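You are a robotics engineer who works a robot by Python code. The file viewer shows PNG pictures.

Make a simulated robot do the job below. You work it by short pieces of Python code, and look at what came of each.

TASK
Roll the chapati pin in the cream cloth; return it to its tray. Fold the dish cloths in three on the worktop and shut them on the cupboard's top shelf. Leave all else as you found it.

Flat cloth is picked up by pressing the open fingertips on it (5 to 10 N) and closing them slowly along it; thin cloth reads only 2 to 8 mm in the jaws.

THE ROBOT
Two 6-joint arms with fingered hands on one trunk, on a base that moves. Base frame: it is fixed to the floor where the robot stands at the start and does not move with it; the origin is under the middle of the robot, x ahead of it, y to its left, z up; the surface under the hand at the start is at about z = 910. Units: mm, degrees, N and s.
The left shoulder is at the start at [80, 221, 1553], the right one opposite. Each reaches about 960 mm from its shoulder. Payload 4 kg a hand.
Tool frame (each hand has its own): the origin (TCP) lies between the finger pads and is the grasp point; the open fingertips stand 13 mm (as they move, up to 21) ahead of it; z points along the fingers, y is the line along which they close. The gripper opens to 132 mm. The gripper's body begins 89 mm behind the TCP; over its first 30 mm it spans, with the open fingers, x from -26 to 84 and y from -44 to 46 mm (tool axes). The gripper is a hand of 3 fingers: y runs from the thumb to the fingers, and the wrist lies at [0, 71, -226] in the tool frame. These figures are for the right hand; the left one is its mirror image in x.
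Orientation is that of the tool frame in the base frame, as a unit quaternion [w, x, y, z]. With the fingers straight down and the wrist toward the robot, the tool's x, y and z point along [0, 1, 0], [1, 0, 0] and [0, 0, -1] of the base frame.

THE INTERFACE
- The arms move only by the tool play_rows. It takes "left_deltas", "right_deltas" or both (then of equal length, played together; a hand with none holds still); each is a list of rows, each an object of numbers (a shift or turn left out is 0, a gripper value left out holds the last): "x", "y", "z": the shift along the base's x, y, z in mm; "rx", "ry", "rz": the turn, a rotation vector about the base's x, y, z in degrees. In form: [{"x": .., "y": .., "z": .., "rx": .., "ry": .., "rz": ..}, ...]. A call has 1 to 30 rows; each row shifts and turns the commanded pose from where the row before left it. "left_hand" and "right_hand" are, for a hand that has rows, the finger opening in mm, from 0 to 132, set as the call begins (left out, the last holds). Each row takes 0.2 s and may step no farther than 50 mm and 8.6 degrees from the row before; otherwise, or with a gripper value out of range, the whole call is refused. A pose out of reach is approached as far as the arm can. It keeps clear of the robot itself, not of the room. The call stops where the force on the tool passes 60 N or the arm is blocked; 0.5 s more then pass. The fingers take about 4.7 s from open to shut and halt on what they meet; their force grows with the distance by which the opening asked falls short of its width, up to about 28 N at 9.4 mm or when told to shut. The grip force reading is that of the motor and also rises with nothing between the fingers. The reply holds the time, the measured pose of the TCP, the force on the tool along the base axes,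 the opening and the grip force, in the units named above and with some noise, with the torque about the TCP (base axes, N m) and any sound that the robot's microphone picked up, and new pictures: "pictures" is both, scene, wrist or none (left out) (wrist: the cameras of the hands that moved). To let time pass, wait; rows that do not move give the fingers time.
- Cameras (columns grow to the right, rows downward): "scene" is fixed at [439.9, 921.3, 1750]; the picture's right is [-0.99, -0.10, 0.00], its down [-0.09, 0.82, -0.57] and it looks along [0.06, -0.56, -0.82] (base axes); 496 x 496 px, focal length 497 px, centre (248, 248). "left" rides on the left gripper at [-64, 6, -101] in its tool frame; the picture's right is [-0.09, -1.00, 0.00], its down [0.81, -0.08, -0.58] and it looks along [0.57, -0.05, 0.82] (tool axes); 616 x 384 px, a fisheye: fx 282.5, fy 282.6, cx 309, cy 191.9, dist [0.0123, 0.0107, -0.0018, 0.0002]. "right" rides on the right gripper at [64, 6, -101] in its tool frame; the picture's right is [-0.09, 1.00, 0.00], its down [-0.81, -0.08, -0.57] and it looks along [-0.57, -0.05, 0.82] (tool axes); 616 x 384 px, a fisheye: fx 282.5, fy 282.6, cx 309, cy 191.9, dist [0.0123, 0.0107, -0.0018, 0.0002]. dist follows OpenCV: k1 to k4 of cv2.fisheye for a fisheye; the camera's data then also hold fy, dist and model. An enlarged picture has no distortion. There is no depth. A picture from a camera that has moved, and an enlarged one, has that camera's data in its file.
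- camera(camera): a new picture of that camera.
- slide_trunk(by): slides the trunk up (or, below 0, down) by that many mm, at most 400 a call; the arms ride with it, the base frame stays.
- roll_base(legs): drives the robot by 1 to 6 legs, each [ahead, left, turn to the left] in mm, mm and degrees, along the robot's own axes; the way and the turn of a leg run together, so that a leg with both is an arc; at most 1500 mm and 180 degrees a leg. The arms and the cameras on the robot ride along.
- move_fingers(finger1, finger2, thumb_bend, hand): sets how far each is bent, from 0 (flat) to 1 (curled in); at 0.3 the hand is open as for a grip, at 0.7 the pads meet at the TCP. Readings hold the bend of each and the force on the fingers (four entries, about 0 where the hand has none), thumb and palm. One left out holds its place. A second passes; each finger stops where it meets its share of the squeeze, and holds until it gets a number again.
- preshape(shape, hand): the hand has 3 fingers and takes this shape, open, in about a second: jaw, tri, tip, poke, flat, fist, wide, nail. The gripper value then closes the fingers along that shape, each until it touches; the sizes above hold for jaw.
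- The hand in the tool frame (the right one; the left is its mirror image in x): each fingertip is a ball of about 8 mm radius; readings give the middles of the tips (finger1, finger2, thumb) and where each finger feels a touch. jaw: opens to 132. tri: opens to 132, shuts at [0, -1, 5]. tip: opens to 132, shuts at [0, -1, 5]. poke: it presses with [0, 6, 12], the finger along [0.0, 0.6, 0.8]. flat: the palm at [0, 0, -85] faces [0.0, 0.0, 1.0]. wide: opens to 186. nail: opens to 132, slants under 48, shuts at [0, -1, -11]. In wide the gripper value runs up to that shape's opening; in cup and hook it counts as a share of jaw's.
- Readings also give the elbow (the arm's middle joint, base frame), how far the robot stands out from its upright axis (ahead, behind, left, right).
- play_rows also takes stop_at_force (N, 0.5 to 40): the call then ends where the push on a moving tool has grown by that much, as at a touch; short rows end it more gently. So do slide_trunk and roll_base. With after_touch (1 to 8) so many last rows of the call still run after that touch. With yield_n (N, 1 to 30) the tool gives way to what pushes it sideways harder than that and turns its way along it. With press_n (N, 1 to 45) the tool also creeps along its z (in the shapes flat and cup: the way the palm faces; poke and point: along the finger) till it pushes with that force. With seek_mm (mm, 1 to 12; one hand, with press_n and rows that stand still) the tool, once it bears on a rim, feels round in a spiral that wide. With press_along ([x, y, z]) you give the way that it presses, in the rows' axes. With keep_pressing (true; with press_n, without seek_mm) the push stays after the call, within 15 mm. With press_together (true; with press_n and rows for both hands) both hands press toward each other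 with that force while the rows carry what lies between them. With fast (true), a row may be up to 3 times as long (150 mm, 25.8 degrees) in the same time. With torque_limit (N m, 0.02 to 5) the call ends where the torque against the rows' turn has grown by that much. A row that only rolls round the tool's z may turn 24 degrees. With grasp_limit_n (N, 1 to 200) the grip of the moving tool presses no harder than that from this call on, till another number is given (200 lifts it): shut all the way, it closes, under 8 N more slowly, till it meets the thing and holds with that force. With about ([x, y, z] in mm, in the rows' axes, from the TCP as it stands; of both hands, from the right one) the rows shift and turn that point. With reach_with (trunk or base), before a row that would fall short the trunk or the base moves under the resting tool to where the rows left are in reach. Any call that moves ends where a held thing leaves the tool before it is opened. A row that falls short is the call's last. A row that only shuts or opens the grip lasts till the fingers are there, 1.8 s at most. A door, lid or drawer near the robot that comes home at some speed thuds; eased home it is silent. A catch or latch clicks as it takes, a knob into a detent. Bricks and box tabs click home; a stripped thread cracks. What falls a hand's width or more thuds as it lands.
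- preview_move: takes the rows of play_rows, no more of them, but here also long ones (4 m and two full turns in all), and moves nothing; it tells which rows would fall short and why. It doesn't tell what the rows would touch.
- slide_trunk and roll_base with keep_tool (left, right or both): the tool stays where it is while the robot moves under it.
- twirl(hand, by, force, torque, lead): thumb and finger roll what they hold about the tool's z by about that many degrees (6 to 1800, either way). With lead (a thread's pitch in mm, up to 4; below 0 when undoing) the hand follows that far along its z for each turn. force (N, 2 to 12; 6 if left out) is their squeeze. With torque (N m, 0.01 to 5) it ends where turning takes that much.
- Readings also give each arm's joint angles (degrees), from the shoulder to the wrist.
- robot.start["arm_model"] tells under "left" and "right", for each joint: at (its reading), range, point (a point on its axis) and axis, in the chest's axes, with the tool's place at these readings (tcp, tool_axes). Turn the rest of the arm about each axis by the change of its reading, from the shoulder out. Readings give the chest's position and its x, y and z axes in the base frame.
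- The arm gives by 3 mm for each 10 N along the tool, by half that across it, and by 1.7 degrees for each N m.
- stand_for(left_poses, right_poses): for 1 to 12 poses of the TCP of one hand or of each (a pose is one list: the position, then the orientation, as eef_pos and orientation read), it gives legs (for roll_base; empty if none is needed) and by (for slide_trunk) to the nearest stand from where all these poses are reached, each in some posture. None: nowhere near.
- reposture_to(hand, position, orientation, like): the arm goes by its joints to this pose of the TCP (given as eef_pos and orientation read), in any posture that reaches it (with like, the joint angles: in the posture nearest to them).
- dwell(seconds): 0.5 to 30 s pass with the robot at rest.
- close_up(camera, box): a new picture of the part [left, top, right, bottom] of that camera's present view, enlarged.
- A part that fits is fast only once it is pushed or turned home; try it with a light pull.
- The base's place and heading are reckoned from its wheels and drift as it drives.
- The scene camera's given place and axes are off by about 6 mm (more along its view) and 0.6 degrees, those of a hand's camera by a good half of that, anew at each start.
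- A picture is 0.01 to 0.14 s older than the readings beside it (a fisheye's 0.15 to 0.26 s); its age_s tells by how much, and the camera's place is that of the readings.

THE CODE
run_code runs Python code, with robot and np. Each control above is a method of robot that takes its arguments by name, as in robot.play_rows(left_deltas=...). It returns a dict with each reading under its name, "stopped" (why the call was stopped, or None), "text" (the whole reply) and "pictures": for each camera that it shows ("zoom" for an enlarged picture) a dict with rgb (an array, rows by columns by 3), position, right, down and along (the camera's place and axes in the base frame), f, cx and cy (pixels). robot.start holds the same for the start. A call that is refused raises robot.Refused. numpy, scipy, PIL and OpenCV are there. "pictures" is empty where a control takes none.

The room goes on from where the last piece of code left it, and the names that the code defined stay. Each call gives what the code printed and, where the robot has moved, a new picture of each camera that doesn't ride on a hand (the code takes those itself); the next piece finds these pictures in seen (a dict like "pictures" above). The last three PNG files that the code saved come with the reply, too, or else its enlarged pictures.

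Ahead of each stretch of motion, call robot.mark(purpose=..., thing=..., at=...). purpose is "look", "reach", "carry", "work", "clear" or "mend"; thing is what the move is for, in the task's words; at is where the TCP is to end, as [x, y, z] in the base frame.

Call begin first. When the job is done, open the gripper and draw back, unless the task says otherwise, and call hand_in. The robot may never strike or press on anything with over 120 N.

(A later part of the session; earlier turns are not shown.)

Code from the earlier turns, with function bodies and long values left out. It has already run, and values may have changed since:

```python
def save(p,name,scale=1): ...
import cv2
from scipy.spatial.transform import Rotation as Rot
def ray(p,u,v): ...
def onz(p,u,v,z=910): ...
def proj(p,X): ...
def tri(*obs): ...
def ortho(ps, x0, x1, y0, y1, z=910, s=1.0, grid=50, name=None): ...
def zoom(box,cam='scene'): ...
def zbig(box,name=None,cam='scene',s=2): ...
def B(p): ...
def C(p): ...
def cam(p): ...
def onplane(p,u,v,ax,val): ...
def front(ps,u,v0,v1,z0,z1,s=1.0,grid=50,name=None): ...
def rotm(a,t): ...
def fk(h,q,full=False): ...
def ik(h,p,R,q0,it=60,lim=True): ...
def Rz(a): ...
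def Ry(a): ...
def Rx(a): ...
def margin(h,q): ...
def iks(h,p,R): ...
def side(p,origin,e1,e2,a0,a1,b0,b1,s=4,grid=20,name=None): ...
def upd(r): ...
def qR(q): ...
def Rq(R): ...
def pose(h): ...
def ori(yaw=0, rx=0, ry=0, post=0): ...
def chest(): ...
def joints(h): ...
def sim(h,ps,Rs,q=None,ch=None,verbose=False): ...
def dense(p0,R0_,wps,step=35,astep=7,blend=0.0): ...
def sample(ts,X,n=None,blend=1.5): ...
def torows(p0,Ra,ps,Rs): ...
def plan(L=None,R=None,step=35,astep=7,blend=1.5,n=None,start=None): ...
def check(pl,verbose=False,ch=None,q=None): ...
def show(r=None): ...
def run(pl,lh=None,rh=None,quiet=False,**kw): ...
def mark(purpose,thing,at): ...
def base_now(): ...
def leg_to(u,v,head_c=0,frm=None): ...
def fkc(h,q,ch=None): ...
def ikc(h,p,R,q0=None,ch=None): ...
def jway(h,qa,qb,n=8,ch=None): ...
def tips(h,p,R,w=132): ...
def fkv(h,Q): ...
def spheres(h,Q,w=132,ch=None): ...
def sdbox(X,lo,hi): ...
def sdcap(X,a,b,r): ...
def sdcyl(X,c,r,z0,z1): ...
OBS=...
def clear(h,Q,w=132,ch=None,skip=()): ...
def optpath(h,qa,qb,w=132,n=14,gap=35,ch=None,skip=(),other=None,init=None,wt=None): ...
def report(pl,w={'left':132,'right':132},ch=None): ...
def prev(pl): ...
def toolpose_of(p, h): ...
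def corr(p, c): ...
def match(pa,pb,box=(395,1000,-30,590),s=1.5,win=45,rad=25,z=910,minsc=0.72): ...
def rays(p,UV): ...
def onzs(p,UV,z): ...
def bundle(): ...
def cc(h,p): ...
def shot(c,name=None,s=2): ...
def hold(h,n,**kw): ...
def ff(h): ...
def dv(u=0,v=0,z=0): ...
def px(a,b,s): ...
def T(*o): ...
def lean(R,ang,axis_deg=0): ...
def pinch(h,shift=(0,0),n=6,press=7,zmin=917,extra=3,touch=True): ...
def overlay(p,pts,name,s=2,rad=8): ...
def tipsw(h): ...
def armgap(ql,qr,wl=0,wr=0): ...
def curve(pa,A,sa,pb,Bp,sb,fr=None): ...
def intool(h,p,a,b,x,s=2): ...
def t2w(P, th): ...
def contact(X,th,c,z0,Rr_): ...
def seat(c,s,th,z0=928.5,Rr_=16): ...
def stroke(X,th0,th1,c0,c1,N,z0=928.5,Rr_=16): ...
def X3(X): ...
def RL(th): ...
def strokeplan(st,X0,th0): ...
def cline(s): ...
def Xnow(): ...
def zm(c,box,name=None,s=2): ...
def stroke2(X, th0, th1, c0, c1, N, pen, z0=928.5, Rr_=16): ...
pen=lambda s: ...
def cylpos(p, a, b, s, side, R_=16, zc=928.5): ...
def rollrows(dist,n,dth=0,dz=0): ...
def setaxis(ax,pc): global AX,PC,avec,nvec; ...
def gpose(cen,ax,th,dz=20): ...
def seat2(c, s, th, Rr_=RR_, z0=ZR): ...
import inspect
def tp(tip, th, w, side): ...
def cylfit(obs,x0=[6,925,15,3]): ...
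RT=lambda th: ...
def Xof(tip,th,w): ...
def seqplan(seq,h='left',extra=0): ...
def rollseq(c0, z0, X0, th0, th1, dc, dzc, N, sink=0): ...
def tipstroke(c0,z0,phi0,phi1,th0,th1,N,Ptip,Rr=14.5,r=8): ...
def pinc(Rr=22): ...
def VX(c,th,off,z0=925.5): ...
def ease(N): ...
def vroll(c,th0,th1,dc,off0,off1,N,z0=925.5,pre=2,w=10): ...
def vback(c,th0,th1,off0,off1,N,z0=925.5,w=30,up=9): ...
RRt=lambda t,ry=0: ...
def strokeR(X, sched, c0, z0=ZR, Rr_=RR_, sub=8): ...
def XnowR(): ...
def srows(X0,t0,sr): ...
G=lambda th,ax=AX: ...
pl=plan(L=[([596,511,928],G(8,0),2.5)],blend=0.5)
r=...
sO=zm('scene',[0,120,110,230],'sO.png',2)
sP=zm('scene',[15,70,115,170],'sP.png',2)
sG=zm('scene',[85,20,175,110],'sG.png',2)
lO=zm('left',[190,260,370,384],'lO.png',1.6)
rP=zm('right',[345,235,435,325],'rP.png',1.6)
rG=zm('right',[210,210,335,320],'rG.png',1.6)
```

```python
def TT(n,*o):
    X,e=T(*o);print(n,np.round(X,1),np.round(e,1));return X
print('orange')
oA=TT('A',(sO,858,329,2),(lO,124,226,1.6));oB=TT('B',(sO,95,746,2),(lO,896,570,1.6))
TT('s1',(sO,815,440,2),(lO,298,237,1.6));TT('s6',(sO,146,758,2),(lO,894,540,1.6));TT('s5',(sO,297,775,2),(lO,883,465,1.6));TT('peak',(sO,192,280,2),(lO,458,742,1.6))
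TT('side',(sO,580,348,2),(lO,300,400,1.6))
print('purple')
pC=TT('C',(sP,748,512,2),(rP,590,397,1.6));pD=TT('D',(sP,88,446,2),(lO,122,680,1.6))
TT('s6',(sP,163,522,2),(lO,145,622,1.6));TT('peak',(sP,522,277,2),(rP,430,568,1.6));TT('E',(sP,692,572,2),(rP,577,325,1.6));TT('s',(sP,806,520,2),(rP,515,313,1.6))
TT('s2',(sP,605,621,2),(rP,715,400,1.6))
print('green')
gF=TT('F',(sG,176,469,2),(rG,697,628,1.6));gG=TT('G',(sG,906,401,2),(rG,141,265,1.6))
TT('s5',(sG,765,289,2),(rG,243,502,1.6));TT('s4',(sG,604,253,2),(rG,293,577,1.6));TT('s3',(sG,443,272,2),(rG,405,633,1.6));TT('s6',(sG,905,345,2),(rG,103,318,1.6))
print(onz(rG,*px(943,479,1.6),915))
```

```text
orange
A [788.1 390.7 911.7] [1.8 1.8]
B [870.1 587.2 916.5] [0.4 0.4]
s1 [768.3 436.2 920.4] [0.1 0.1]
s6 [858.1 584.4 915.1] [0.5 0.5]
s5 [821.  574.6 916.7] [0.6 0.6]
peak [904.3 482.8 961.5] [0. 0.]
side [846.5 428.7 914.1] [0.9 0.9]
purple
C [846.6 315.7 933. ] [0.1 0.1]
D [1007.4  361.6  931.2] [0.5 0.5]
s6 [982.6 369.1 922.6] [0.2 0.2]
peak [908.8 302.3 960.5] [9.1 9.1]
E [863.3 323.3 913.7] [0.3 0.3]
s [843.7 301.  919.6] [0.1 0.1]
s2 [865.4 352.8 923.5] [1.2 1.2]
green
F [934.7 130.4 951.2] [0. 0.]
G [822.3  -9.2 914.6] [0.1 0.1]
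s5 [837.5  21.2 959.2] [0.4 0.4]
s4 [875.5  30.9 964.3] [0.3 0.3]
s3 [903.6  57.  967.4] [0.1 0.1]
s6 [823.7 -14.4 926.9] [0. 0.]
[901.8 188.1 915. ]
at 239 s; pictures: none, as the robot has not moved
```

```python
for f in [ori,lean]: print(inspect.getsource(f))
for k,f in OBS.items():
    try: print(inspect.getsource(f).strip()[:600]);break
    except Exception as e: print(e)
pts=fk('left',np.array([0,0,90,0,0,0.]),True)[2];print(np.round(pts))
pts=fk('left',np.array([0,0,2,0,0,0.]),True)[2];print(np.round(pts))
def CH(u,v,z,hd=0): return (np.array([u,v,z],float),Rz(hd))
def reach(h,p,R,ch):
    cp,cR=ch;return [np.round(q) for q in iks(h,cR.T@(np.array(p,float)-cp),cR.T@R)]
for z in(1550,1450,1380,1300):
    ch=CH(100,300,z)
    print(z,'C',reach('right',[862,325,938],ori(15,0,-48),ch))
    for P,t in(([500,165,925],-45),([700,165,925],-45),([600,165,1230],-75),([700,165,1230],-75)):
        print('   ',P,reach('right',P,ori(15,0,t),ch))
ps=shot('scene','s0.png',2)
o=front([ps],440,-300,800,0,920,s=1,grid=100,name='o1.png')
```

```text
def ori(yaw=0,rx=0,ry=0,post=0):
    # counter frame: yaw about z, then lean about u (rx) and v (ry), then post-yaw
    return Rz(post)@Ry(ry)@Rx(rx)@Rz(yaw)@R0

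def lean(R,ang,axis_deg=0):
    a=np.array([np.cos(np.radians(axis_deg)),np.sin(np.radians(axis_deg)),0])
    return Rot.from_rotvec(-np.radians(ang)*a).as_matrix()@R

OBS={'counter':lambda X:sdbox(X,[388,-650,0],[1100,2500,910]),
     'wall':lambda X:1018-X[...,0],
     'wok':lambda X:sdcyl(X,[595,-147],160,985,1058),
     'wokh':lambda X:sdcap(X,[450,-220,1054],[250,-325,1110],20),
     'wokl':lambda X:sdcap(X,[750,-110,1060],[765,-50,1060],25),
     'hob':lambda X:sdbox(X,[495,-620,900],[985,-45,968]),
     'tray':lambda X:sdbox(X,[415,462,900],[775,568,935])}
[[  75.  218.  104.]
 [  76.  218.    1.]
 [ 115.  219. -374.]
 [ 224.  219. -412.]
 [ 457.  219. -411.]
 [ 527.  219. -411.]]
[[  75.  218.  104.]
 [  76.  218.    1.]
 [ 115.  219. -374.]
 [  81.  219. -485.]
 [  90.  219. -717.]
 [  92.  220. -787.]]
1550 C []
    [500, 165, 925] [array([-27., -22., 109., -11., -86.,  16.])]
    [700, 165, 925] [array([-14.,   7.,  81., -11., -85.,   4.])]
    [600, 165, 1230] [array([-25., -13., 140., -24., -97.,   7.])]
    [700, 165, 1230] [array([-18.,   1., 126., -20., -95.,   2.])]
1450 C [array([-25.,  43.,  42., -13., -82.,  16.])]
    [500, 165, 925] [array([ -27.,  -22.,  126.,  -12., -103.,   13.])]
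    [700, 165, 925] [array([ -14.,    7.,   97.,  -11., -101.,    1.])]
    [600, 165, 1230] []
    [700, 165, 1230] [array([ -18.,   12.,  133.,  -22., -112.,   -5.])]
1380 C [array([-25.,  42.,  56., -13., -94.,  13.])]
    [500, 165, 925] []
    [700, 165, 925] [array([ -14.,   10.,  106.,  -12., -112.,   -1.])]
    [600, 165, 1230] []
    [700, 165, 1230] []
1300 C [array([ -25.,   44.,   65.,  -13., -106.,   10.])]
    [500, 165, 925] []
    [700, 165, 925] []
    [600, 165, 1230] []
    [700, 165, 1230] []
at 239 s; pictures: s0.png, o1.png
```

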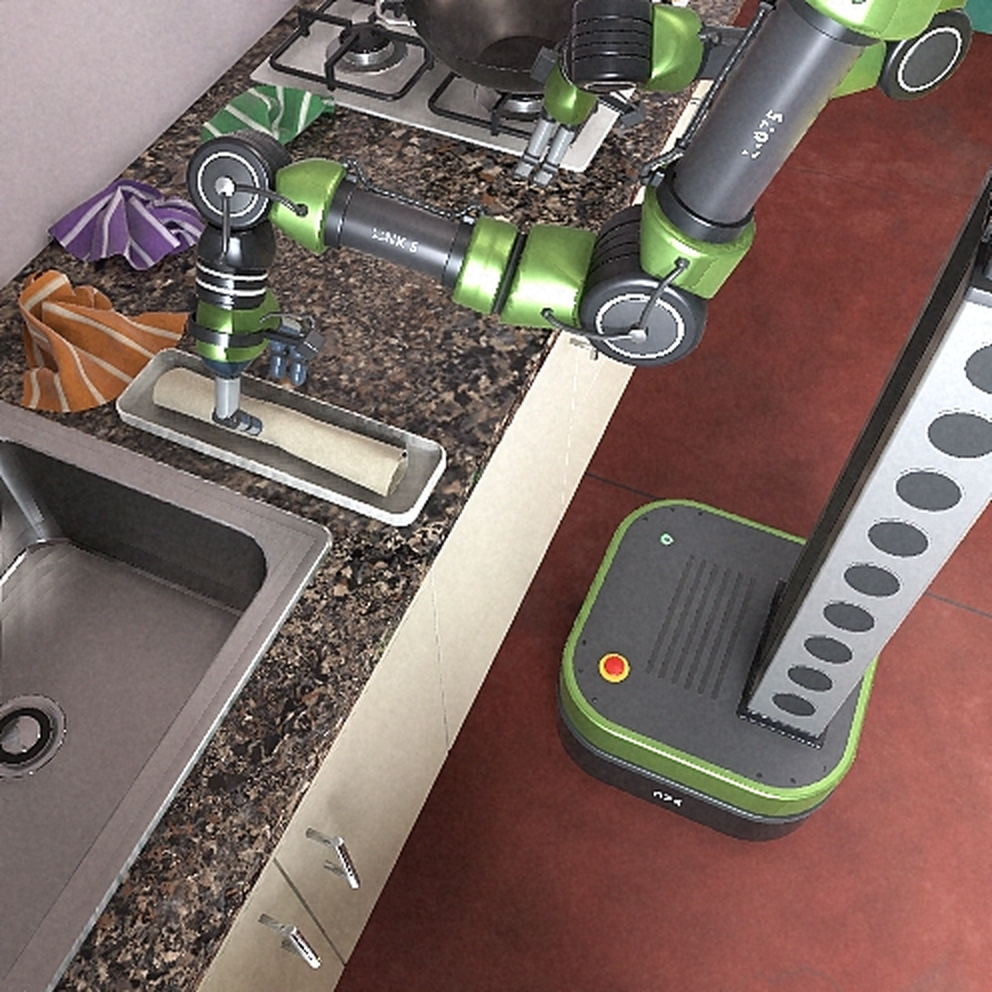

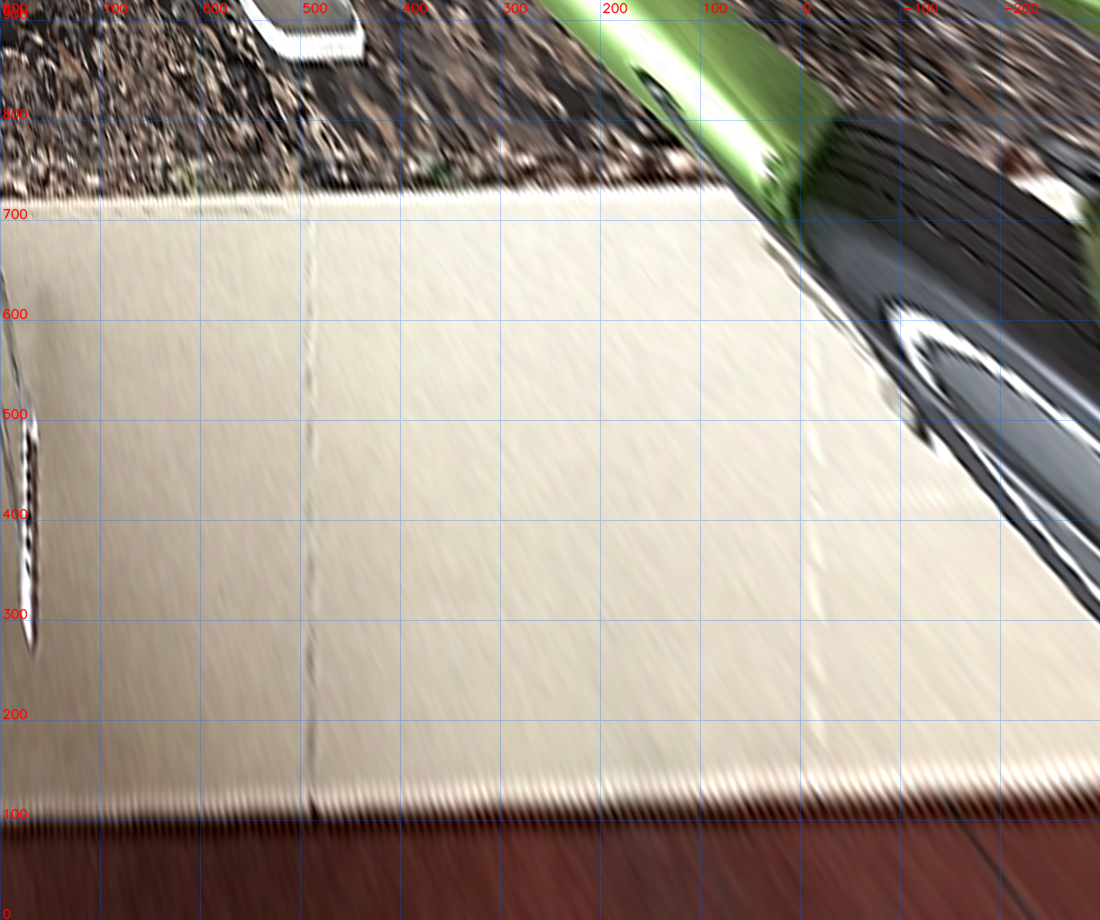

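```python
cp,cR=chest();SH=np.array([13,135,-60.])
ch2=(cp+SH,cR)
Rg=ori(0,0,-48,12)
Pg=np.array([866,330,937.])
print('grasp',reach('right',Pg,Rg,ch2))
preR=Pg+[-75,-18,50]
qR=ikc('right',preR-SH,ori(0,0,-52,12),[-20,30,60,-10,-85,10]);print(qR)
qL=ikc('left',np.array([545,530,1020])-SH,ori(0,0,-58,-12),[0,-10,100,0,-85,0]);print(qL)
wR,QR=optpath('right',joints('right'),qR[0],w=40,n=18);wL,QL=optpath('left',joints('left'),qL[0],w=50,n=18,other=(spheres('right',QR,40)[0],spheres('right',QR,40)[1]))
plC=plan(L=[(a,b,40) for a,b in wL],R=[(a,b,40) for a,b in wR],astep=7.8)
ok=check(plC);report(plC,{'left':50,'right':40})
print(np.round(plC['left']['ps'][::3]),np.round(plC['right']['ps'][::3]));prev(plC)
print(leg_to(95,300))
```

```text
grasp [array([-21.,  44.,  38.,  -1., -74.,  10.])]
(array([-22.7,  24. ,  78.3,  -2.3, -90.6,  10.7]), np.float64(0.0010707415826659787))
(array([ 10.5, -21.9, 133.1,   6.9, -94.6, -21.2]), np.float64(0.06305765921899202))
Traceback (most recent call last):
  File "code118", line 10, in <module>
    plC=plan(L=[(a,b,40) for a,b in wL],R=[(a,b,40) for a,b in wR],astep=7.8)
  File "code9", line 66, in plan
    s=start[h] if start and h in start else pose(h)
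                                            ~~~~^^^
  File "code9", line 10, in pose
    def pose(h): return C(ST[h+'_eef_pos']),RC.T@qR(ST[h+'_orientation'])
                                                 ~~^^^^^^^^^^^^^^^^^^^^^^
TypeError: 'tuple' object is not callable
at 239 s; pictures: none, as the robot has not moved
```

```python
qr_,ql_=qR[0],qL[0]
def qR(q): return Rot.from_quat([q[1],q[2],q[3],q[0]]).as_matrix()
print(pose('left'))
plC=plan(L=[(a,b,40) for a,b in wL],R=[(a,b,40) for a,b in wR],astep=7.8)
ok=check(plC);report(plC,{'left':50,'right':40})
print(np.round(plC['left']['ps'][::3]),np.round(plC['right']['ps'][::3]));prev(plC)
print(leg_to(95,300))
```

```text
(array([595.7, 510.1, 980.7]), array([[ 1. ,  0. , -0. ],
       [-0. , -1. , -0.1],
       [-0. ,  0.1, -1. ]]))
left rows 15 maxerr 0.1 margin [ 93.  44.  14. 134.  12.  67.] qend [ 11. -22. 133.   7. -95. -21.] dq 7 minelbow z 1156 minwrist z 1217
right rows 15 maxerr 0.1 margin [ 65.  57.  32. 113.   8. 105.] qend [-23.  24.  78.  -2. -91.  11.] dq 6 minelbow z 1156 minwrist z 1214
left {'counter': 54, 'wall': 354, 'wok': 349, 'wokh': 535, 'wokl': 447, 'hob': 413, 'tray': 29}
right {'counter': 80, 'wall': 207, 'wok': 50, 'wokh': 181, 'wokl': 157, 'hob': 108, 'tray': 277}
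arm-arm 134 (np.int64(0), np.int64(12), np.int64(8))
[[ 593.  507.  983.]
 [ 580.  479.  999.]
 [ 567.  452. 1018.]
 [ 553.  427. 1041.]
 [ 538.  403. 1069.]] [[ 496.   92. 1011.]
 [ 557.  112. 1014.]
 [ 623.  133. 1019.]
 [ 689.  152. 1029.]
 [ 753.  170. 1041.]]
every row is in reach
[14.4, 133.6, -0.2]
at 239 s; pictures: scene
```

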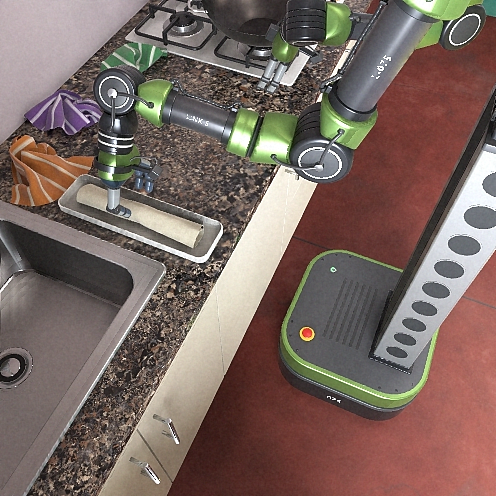

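```python
mark('reach','the purple dish cloth',preR)
r=run(plC,lh=50,rh=36,grasp_limit_n=200)
prG=shot('right','r1.png',2);rG2=zm('right',[330,60,616,346],'rG2.png',1.6)
r=upd(robot.roll_base(legs=[leg_to(95,300)]));print(r['stopped'])
r=upd(robot.slide_trunk(by=-60));show(r)
pr=shot('right','r0.png',2);ps=shot('scene','s0.png',2)
```

```text
left [ 532.1  395.4 1080.4] z [0.83, -0.18, -0.53] y [0.52, -0.11, 0.85] F [-1.  -4.1 -1.7] w 51.2 gf 0.0 q [ 10. -22. 134.   7. -95. -21.]
right [ 777.9  177.4 1046.4] z [0.77, 0.16, -0.61] y [0.6, 0.13, 0.79] F [ 1.2  2.  -4.2] w 34.2 gf 0.0 q [-23.  23.  80.  -2. -91.  10.]
t 242.0 chest [  82.5  165.7 1532.6] {}
None
left [ 547.6  525.4 1021.4] z [0.83, -0.18, -0.53] y [0.52, -0.11, 0.85] F [-0.9 -4.1 -1.3] w 51.2 gf 0.0 q [ 10. -22. 134.   7. -95. -21.]
right [792.2 306.4 987.2] z [0.77, 0.16, -0.61] y [0.6, 0.12, 0.79] F [ 1.2  1.9 -3.9] w 34.2 gf 0.1 q [-23.  23.  80.  -2. -91.  11.]
t 245.5 chest [  96.7  298.2 1472.8] {}
at 246 s; pictures: scene, rG2.png, r0.png, s0.png
```

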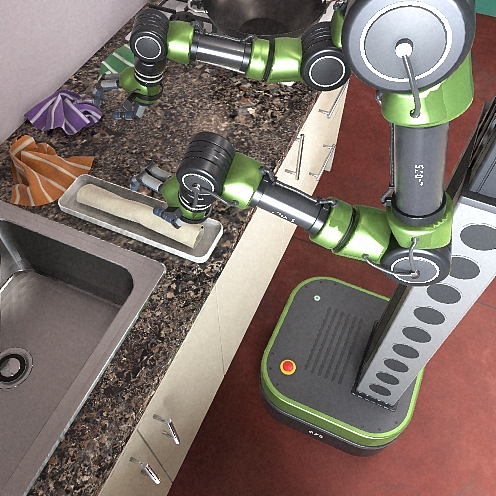

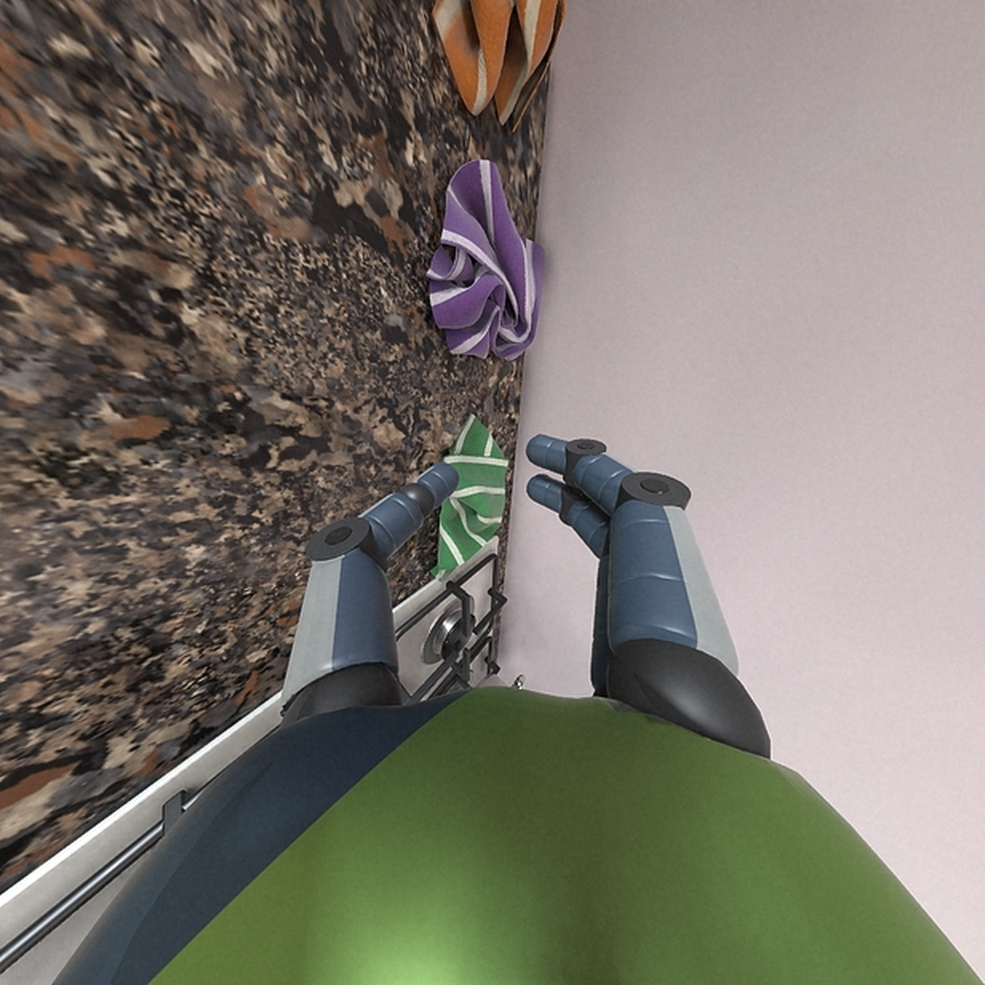

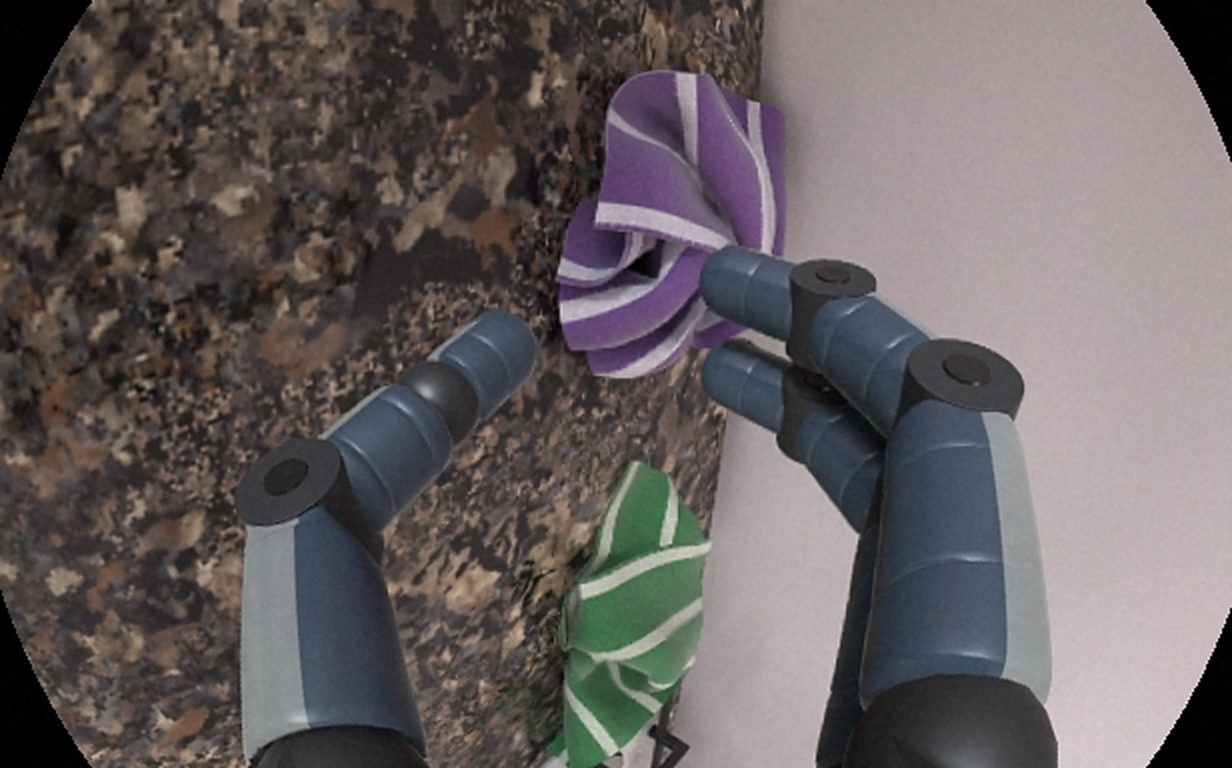

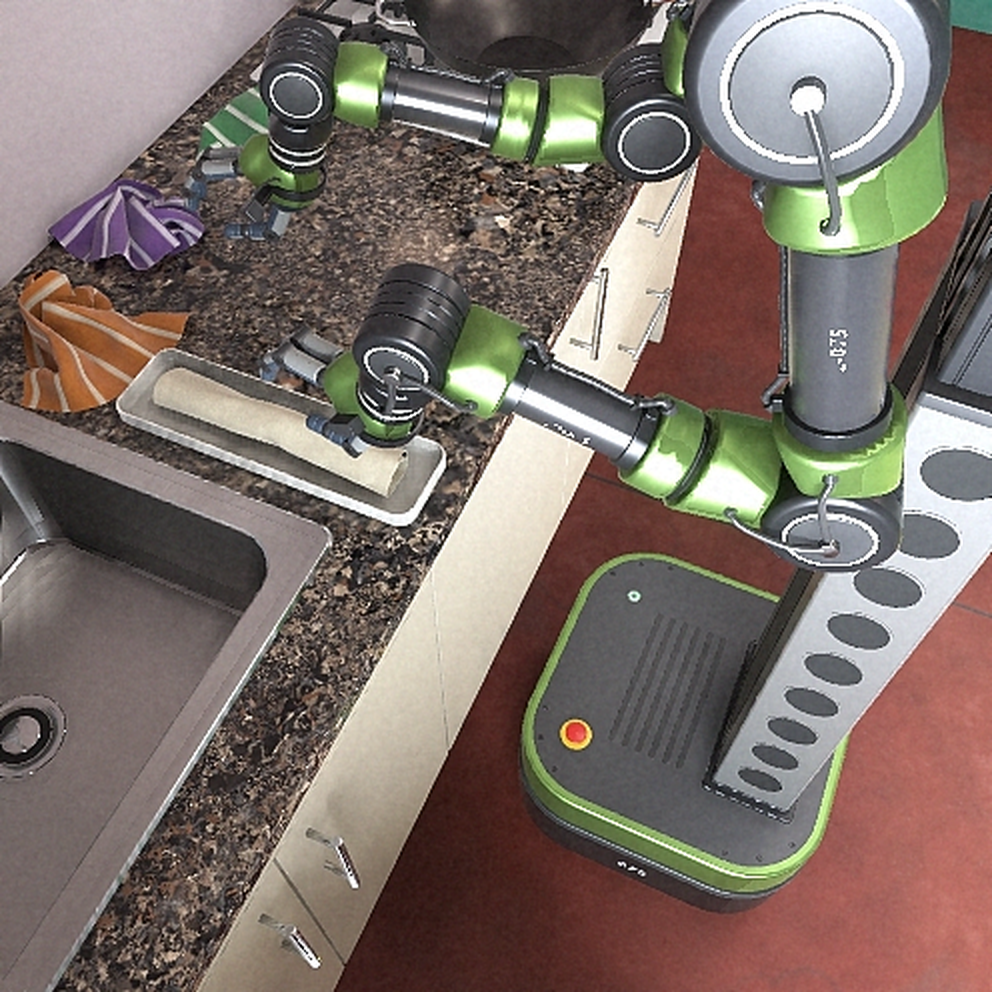

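```python
rP2=zm('right',[255,25,415,185],'rP2.png',1.6);sP2=zm('scene',[15,70,115,170],'sP2.png',2)
print((proj(pr,pC)+.5)*2,(proj(rP2,pC)+.5)*1.6)
def tabshift(pa,pb,u0,u1,v0,v1,z=912):
    a=ortho([pa],u0,u1,v0,v1,z=z,s=1,grid=0);b=ortho([pb],u0,u1,v0,v1,z=z,s=1,grid=0)
    a=cv2.cvtColor(a,cv2.COLOR_RGB2GRAY).astype(np.float32);b=cv2.cvtColor(b,cv2.COLOR_RGB2GRAY).astype(np.float32)
    a=cv2.GaussianBlur(a,(0,0),1.5)-cv2.GaussianBlur(a,(0,0),8);b=cv2.GaussianBlur(b,(0,0),1.5)-cv2.GaussianBlur(b,(0,0),8)
    m=20;res=cv2.matchTemplate(a,b[m:-m,m:-m],cv2.TM_CCOEFF_NORMED);_,sc,_,loc=cv2.minMaxLoc(res)
    return 'a minus b: du %d dv %d score %.2f'%(-(loc[1]-m),-(loc[0]-m),sc)
sT=zm('scene',[90,90,210,210])
print(tabshift(sT,pr,640,760,300,420))
pl_=shot('left',None);print(tabshift(sT,pl_,520,660,320,450))
```

```text
[[595.3 234.3]] [[265.3 625.1]]
a minus b: du 1 dv -3 score 0.44
a minus b: du 20 dv 20 score 0.26
at 246 s; pictures: rP2.png, sP2.png
```

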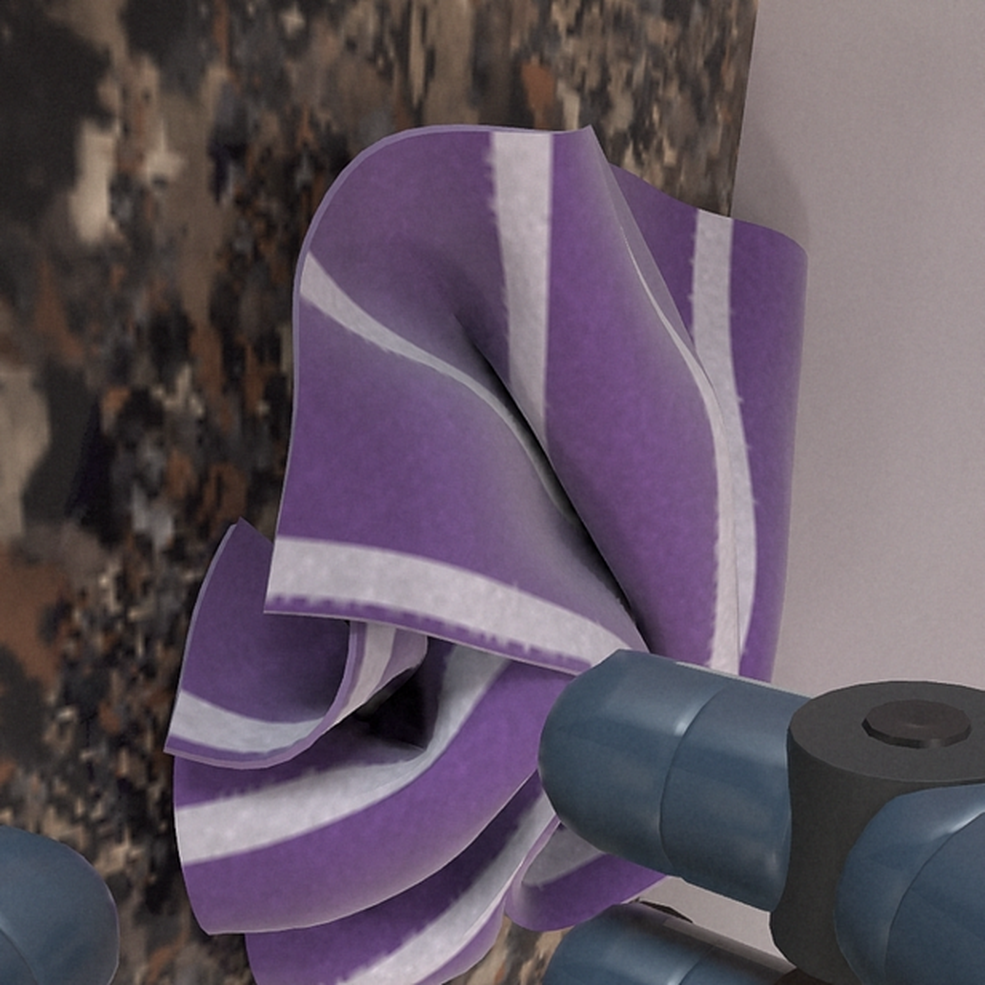

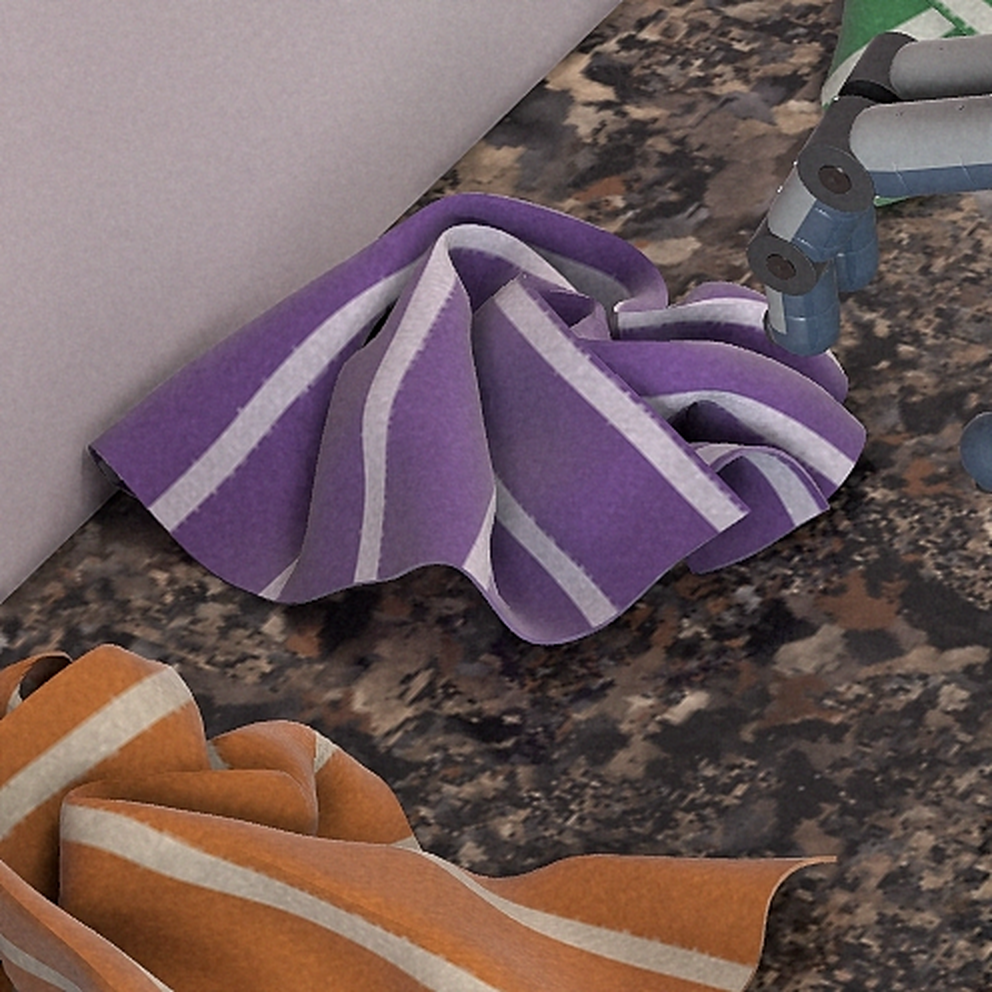

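```python
_cc0=cc;SCOFF=np.array([-1,3.,0])
def cc(c,p):
    p=_cc0(c,p)
    if c=='scene': p=dict(p);p['position']=np.array(p['position'])+SCOFF
    return p
sP2=zm('scene',[15,70,115,170])
C_=TT('C',(sP2,748,512,2),(rP2,265,611,1.6));TT('s2',(sP2,605,621,2),(rP2,303,282,1.6));TT('E',(sP2,692,572,2),(rP2,240,519,1.6));TT('e',(sP2,829,508,2),(rP2,165,749,1.6))
curve(rP2,[(350,620),(430,633),(520,655)],1.6,sP2,[(748,512),(690,445),(620,372),(560,315),(522,277)],2)
curve(rP2,[(280,520),(293,420)],1.6,sP2,[(748,512),(690,553),(640,598),(600,632)],2)
curve(rP2,[(370,360),(470,395)],1.6,sP2,[(605,621),(550,555),(500,495)],2)
```

```text
C [847.1 317.4 931.9] [0.5 0.5]
s2 [865.4 355.  921.7] [0.7 0.7]
E [863.7 325.2 913.1] [0.4 0.4]
e [839.5 298.8 921.2] [0.6 0.6]
(350, 620) [855.1 316.2 940. ] 0.1 
(430, 633) [863.5 314.5 946.8] 0.0 
(520, 655) [876.5 310.7 953. ] 0.0 
(280, 520) [836.6 330.2 943.6] 0.0 
(293, 420) [843.5 340.3 939.5] 0.0 
(370, 360) [882.7 345.6 920.9] 0.0 
(470, 395) [895.7 341.4 929.5] 0.0
at 246 s; pictures: 386_zoom.png
```

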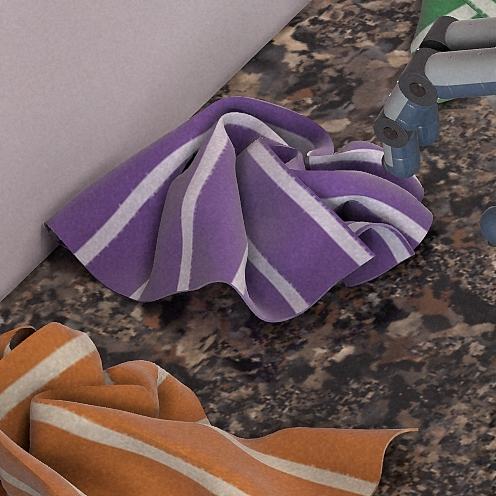

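```python
def atthumb(tip,R,w): return np.array(tip,float)-R@np.array([0,-(w/2+9),3.9])
Rg=ori(22,0,-54,8);w=42
T1=np.array([865,330,923.5])
pl=plan(R=[(atthumb([822,318,930],Rg,w),Rg,22),(atthumb([846,323,923],Rg,w),Rg,12),(atthumb(T1,Rg,w),Rg,8)])
ok=check(pl);report(pl,{'left':50,'right':w})
mark('reach','a corner of the purple dish cloth',pl['right']['ps'][-1])
if ok:
    r=run(pl,rh=w);print(tipsw('right'))
    pr=shot('right','r0.png',2);sP2=zm('scene',[15,70,115,170],'sP2.png',2)
```

```text
right rows 10 maxerr 0.1 margin [ 80.  79.  32. 144.  25. 162.] qend [-26.  45.  34. -20. -69.   8.] dq 7 minelbow z 1148 minwrist z 1134
right {'counter': 4, 'wall': 110, 'wok': 165, 'wokh': 297, 'wokl': 273, 'hob': 225, 'tray': 71}
arm-arm 151 (np.int64(4), np.int64(0), np.int64(8))
left [ 547.6  525.8 1020.2] z [0.83, -0.18, -0.53] y [0.52, -0.11, 0.85] F [-1.2 -4.4 -1.5] w 51.2 gf 0.0 q [ 10. -22. 134.   7. -95. -21.]
right [875.9 342.1 947.9] z [0.8, 0.11, -0.59] y [0.49, 0.45, 0.75] F [ 0.5  1.6 -2.8] w 40.1 gf 0.0 q [-26.  43.  38. -19. -71.   7.]
t 248.7 chest [  97.1  298.6 1472.9] {}
[[889.8 366.2 963. ]
 [899.  344.2 970.2]
 [865.2 328.3 922.5]]
at 249 s; pictures: scene, r0.png, sP2.png
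```

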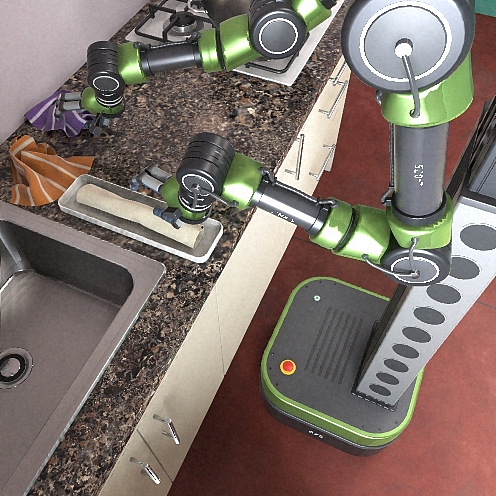

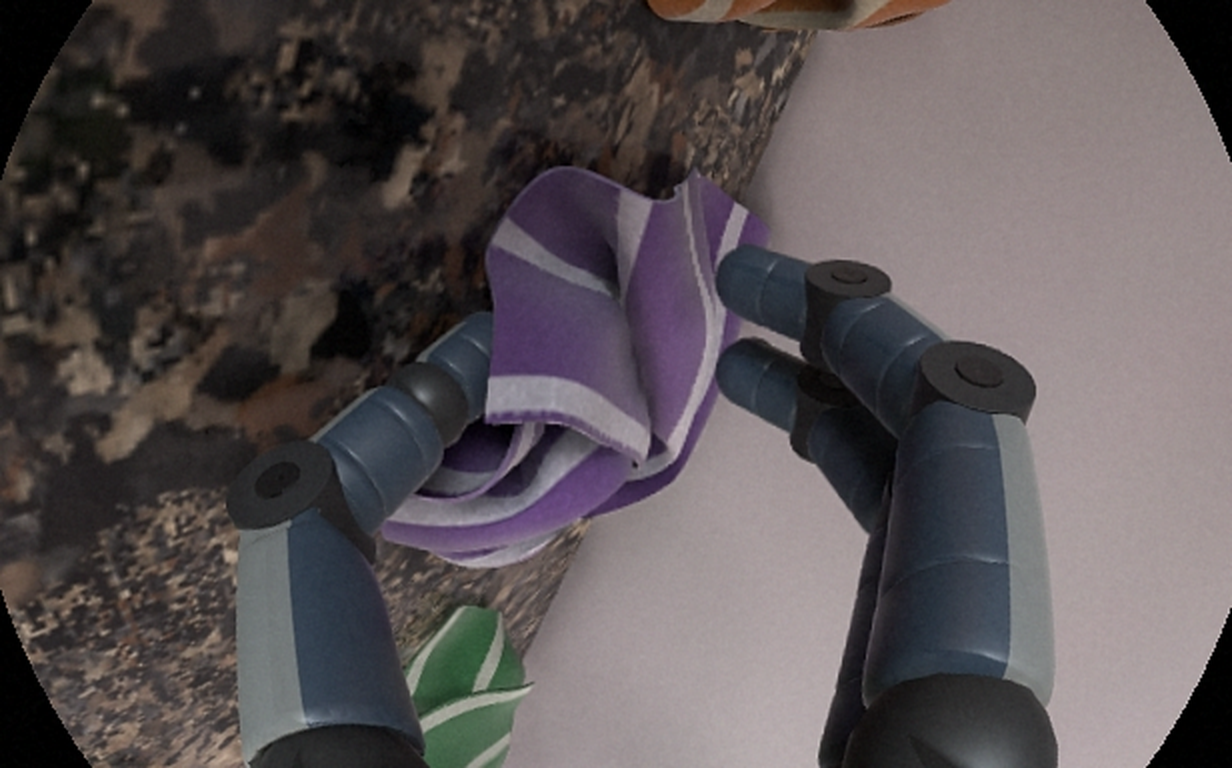

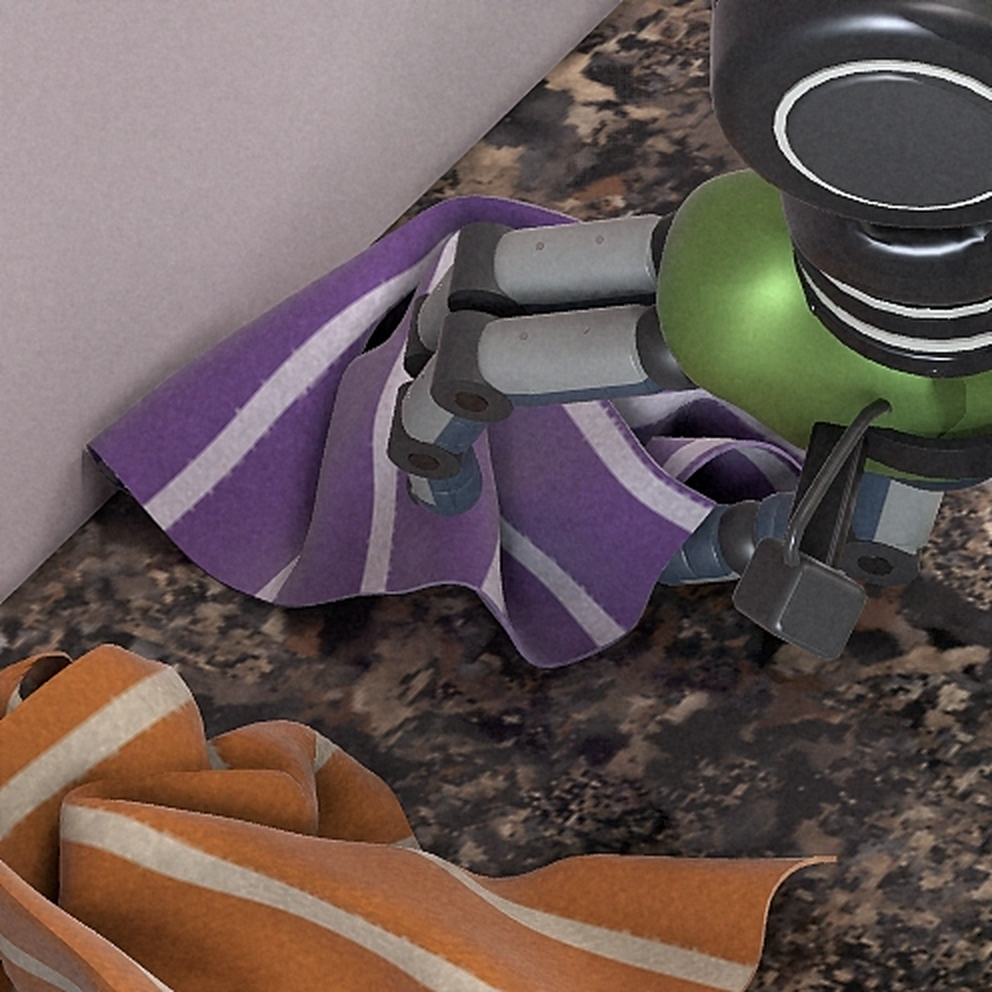

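```python
p0,R_=pose('right');y=R_[:,1]
def rowsv(vs): return [dv(*v) for v in vs]
st_=[np.array([3,0,0.5]),np.array([3,0,0.])-y*1]+[-y*2.4]*6+[np.zeros(3)]*2
r=upd(robot.play_rows(right_deltas=rowsv(st_),right_hand=0,grasp_limit_n=200));show(r);ff('right')
pr=shot('right','r0.png',2);sP2=zm('scene',[15,70,115,170],'sP2.png',2)
```

```text
left [ 547.6  525.8 1020.2] z [0.83, -0.18, -0.53] y [0.52, -0.11, 0.85] F [-1.  -3.8 -1.7] w 51.2 gf 0.1 q [ 10. -22. 134.   7. -95. -21.]
right [875.1 334.8 936.5] z [0.8, 0.11, -0.59] y [0.49, 0.45, 0.75] F [ 0.6  0.5 -2.5] w 0.0 gf 28.2 q [-26.  43.  36. -19. -69.   8.]
t 250.9 chest [  97.   298.5 1472.9] {}
right ff [0.0, 0.1, 0.1, 0.0, 0.1, 0.0] tips [[11.6, 5.8, 4.7], [-12.0, 5.2, 6.1], [-0.1, -5.6, 5.1]] bend [0.71, 0.71, 0.7]
at 252 s; pictures: scene, r0.png, sP2.png
```

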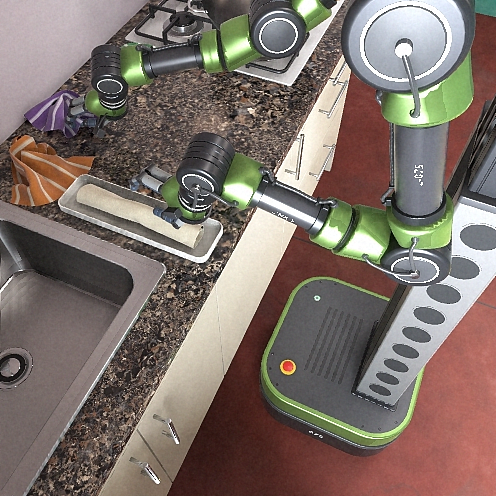

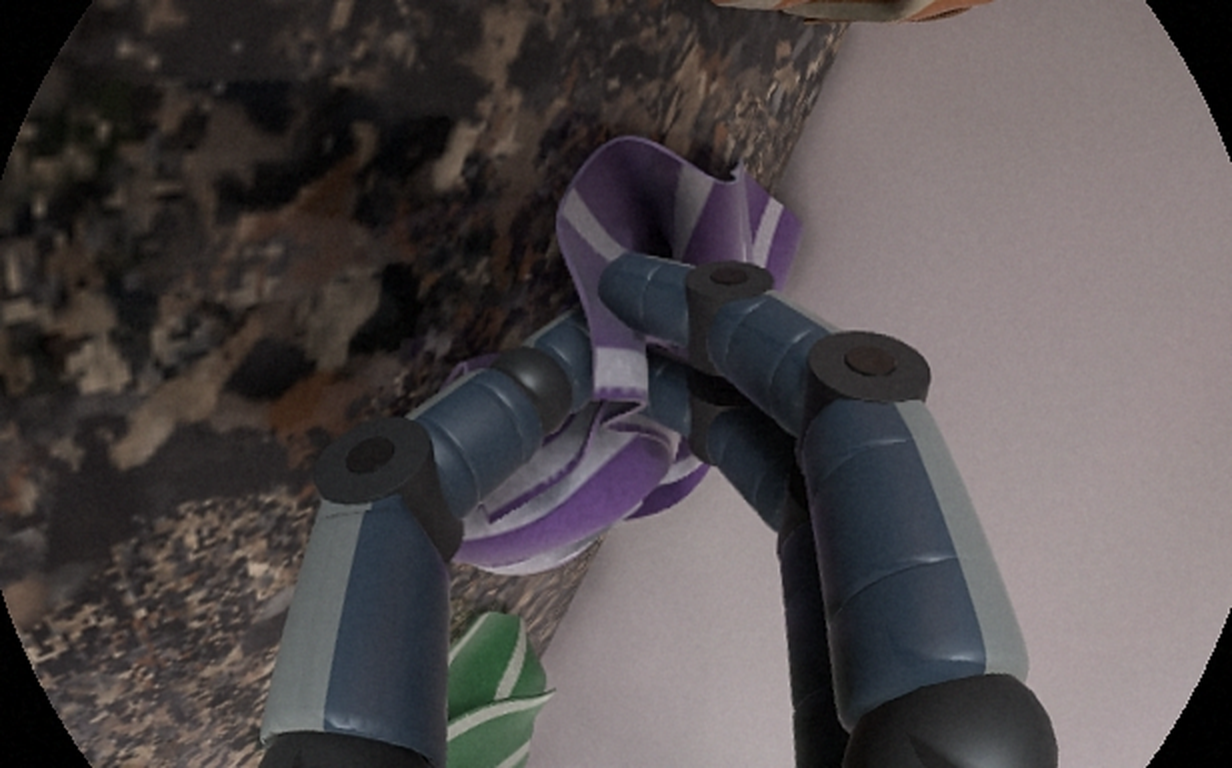

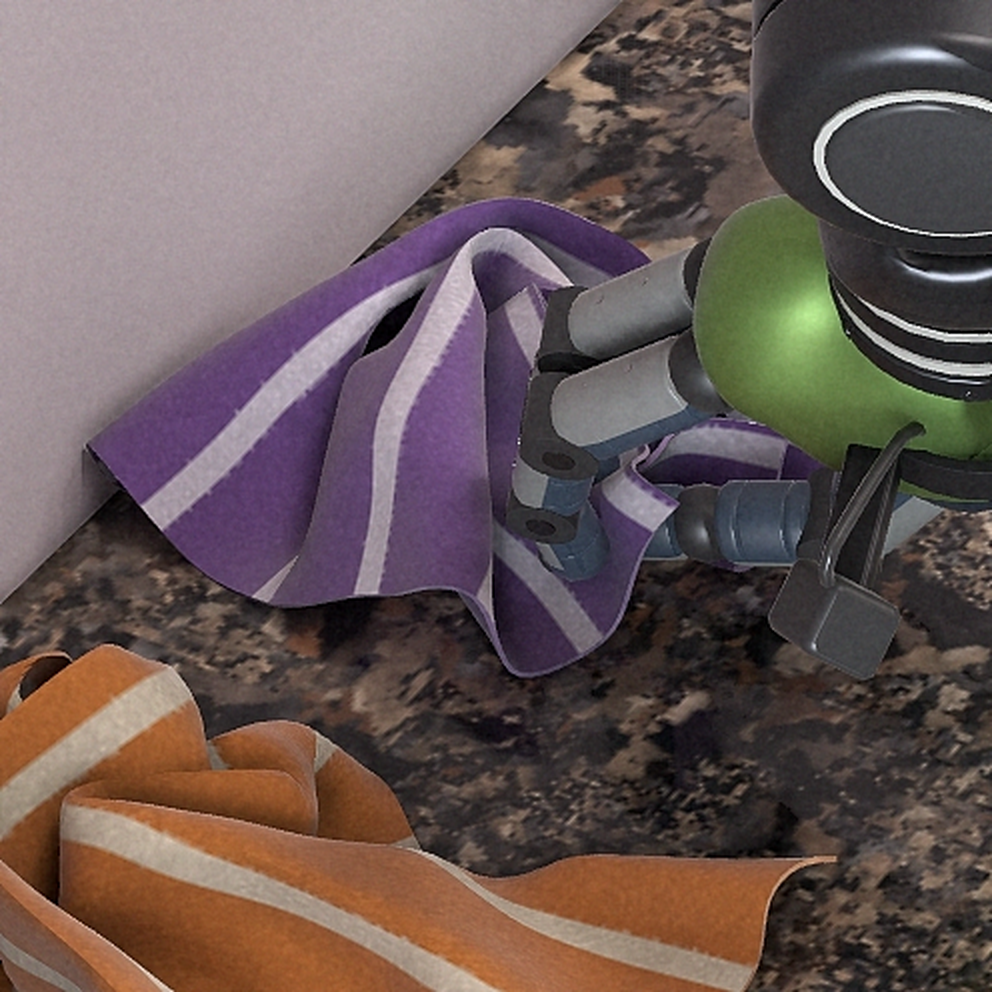

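```python
cp,cR=chest();ch3=(cp+[0,0,114],cR)
for P,R_ in(([720,230,1300],ori(0,0,-85,20)),([720,230,1300],ori(0,0,-95,20)),([760,230,1300],ori(0,0,-80,20)),([720,230,1250],ori(0,0,-78,20))):
    print(P,reach('right',P,R_,ch3))
for P,R_ in(([560,400,1060],ori(90,0,-70,-25)),([680,300,1050],ori(90,0,-70,-25)),([680,300,1050],ori(90,0,-90,-25)),([680,300,1050],ori(90,0,-70,-70))):
    print(P,reach('left',P,R_,ch3))
```

```text
[720, 230, 1300] [array([-13.,   3., 124.,   5., -82.,  -6.])]
[720, 230, 1300] [array([-13.,  -2., 122.,   6., -66.,  -7.])]
[760, 230, 1300] [array([-12.,  11., 118.,   5., -89.,  -6.])]
[720, 230, 1250] [array([-13.,   3., 120.,   4., -85.,  -6.])]
[560, 400, 1060] [array([  9., -22., 103.,  77., -74.,   8.]), array([   9.,  -22.,  103., -103.,   74., -172.])]
[680, 300, 1050] [array([-10.,  -3.,  85.,  77., -56.,  14.]), array([ -10.,   -3.,   85., -103.,   56., -166.])]
[680, 300, 1050] [array([-10.,  -1.,  69., 105., -58., -26.]), array([-10.,  -1.,  69., -75.,  58., 154.])]
[680, 300, 1050] [array([   1.,   23.,   51.,   68., -106.,   -9.]), array([   1.,   23.,   51., -112.,  106.,  171.])]
at 252 s; pictures: none, as the robot has not moved
```

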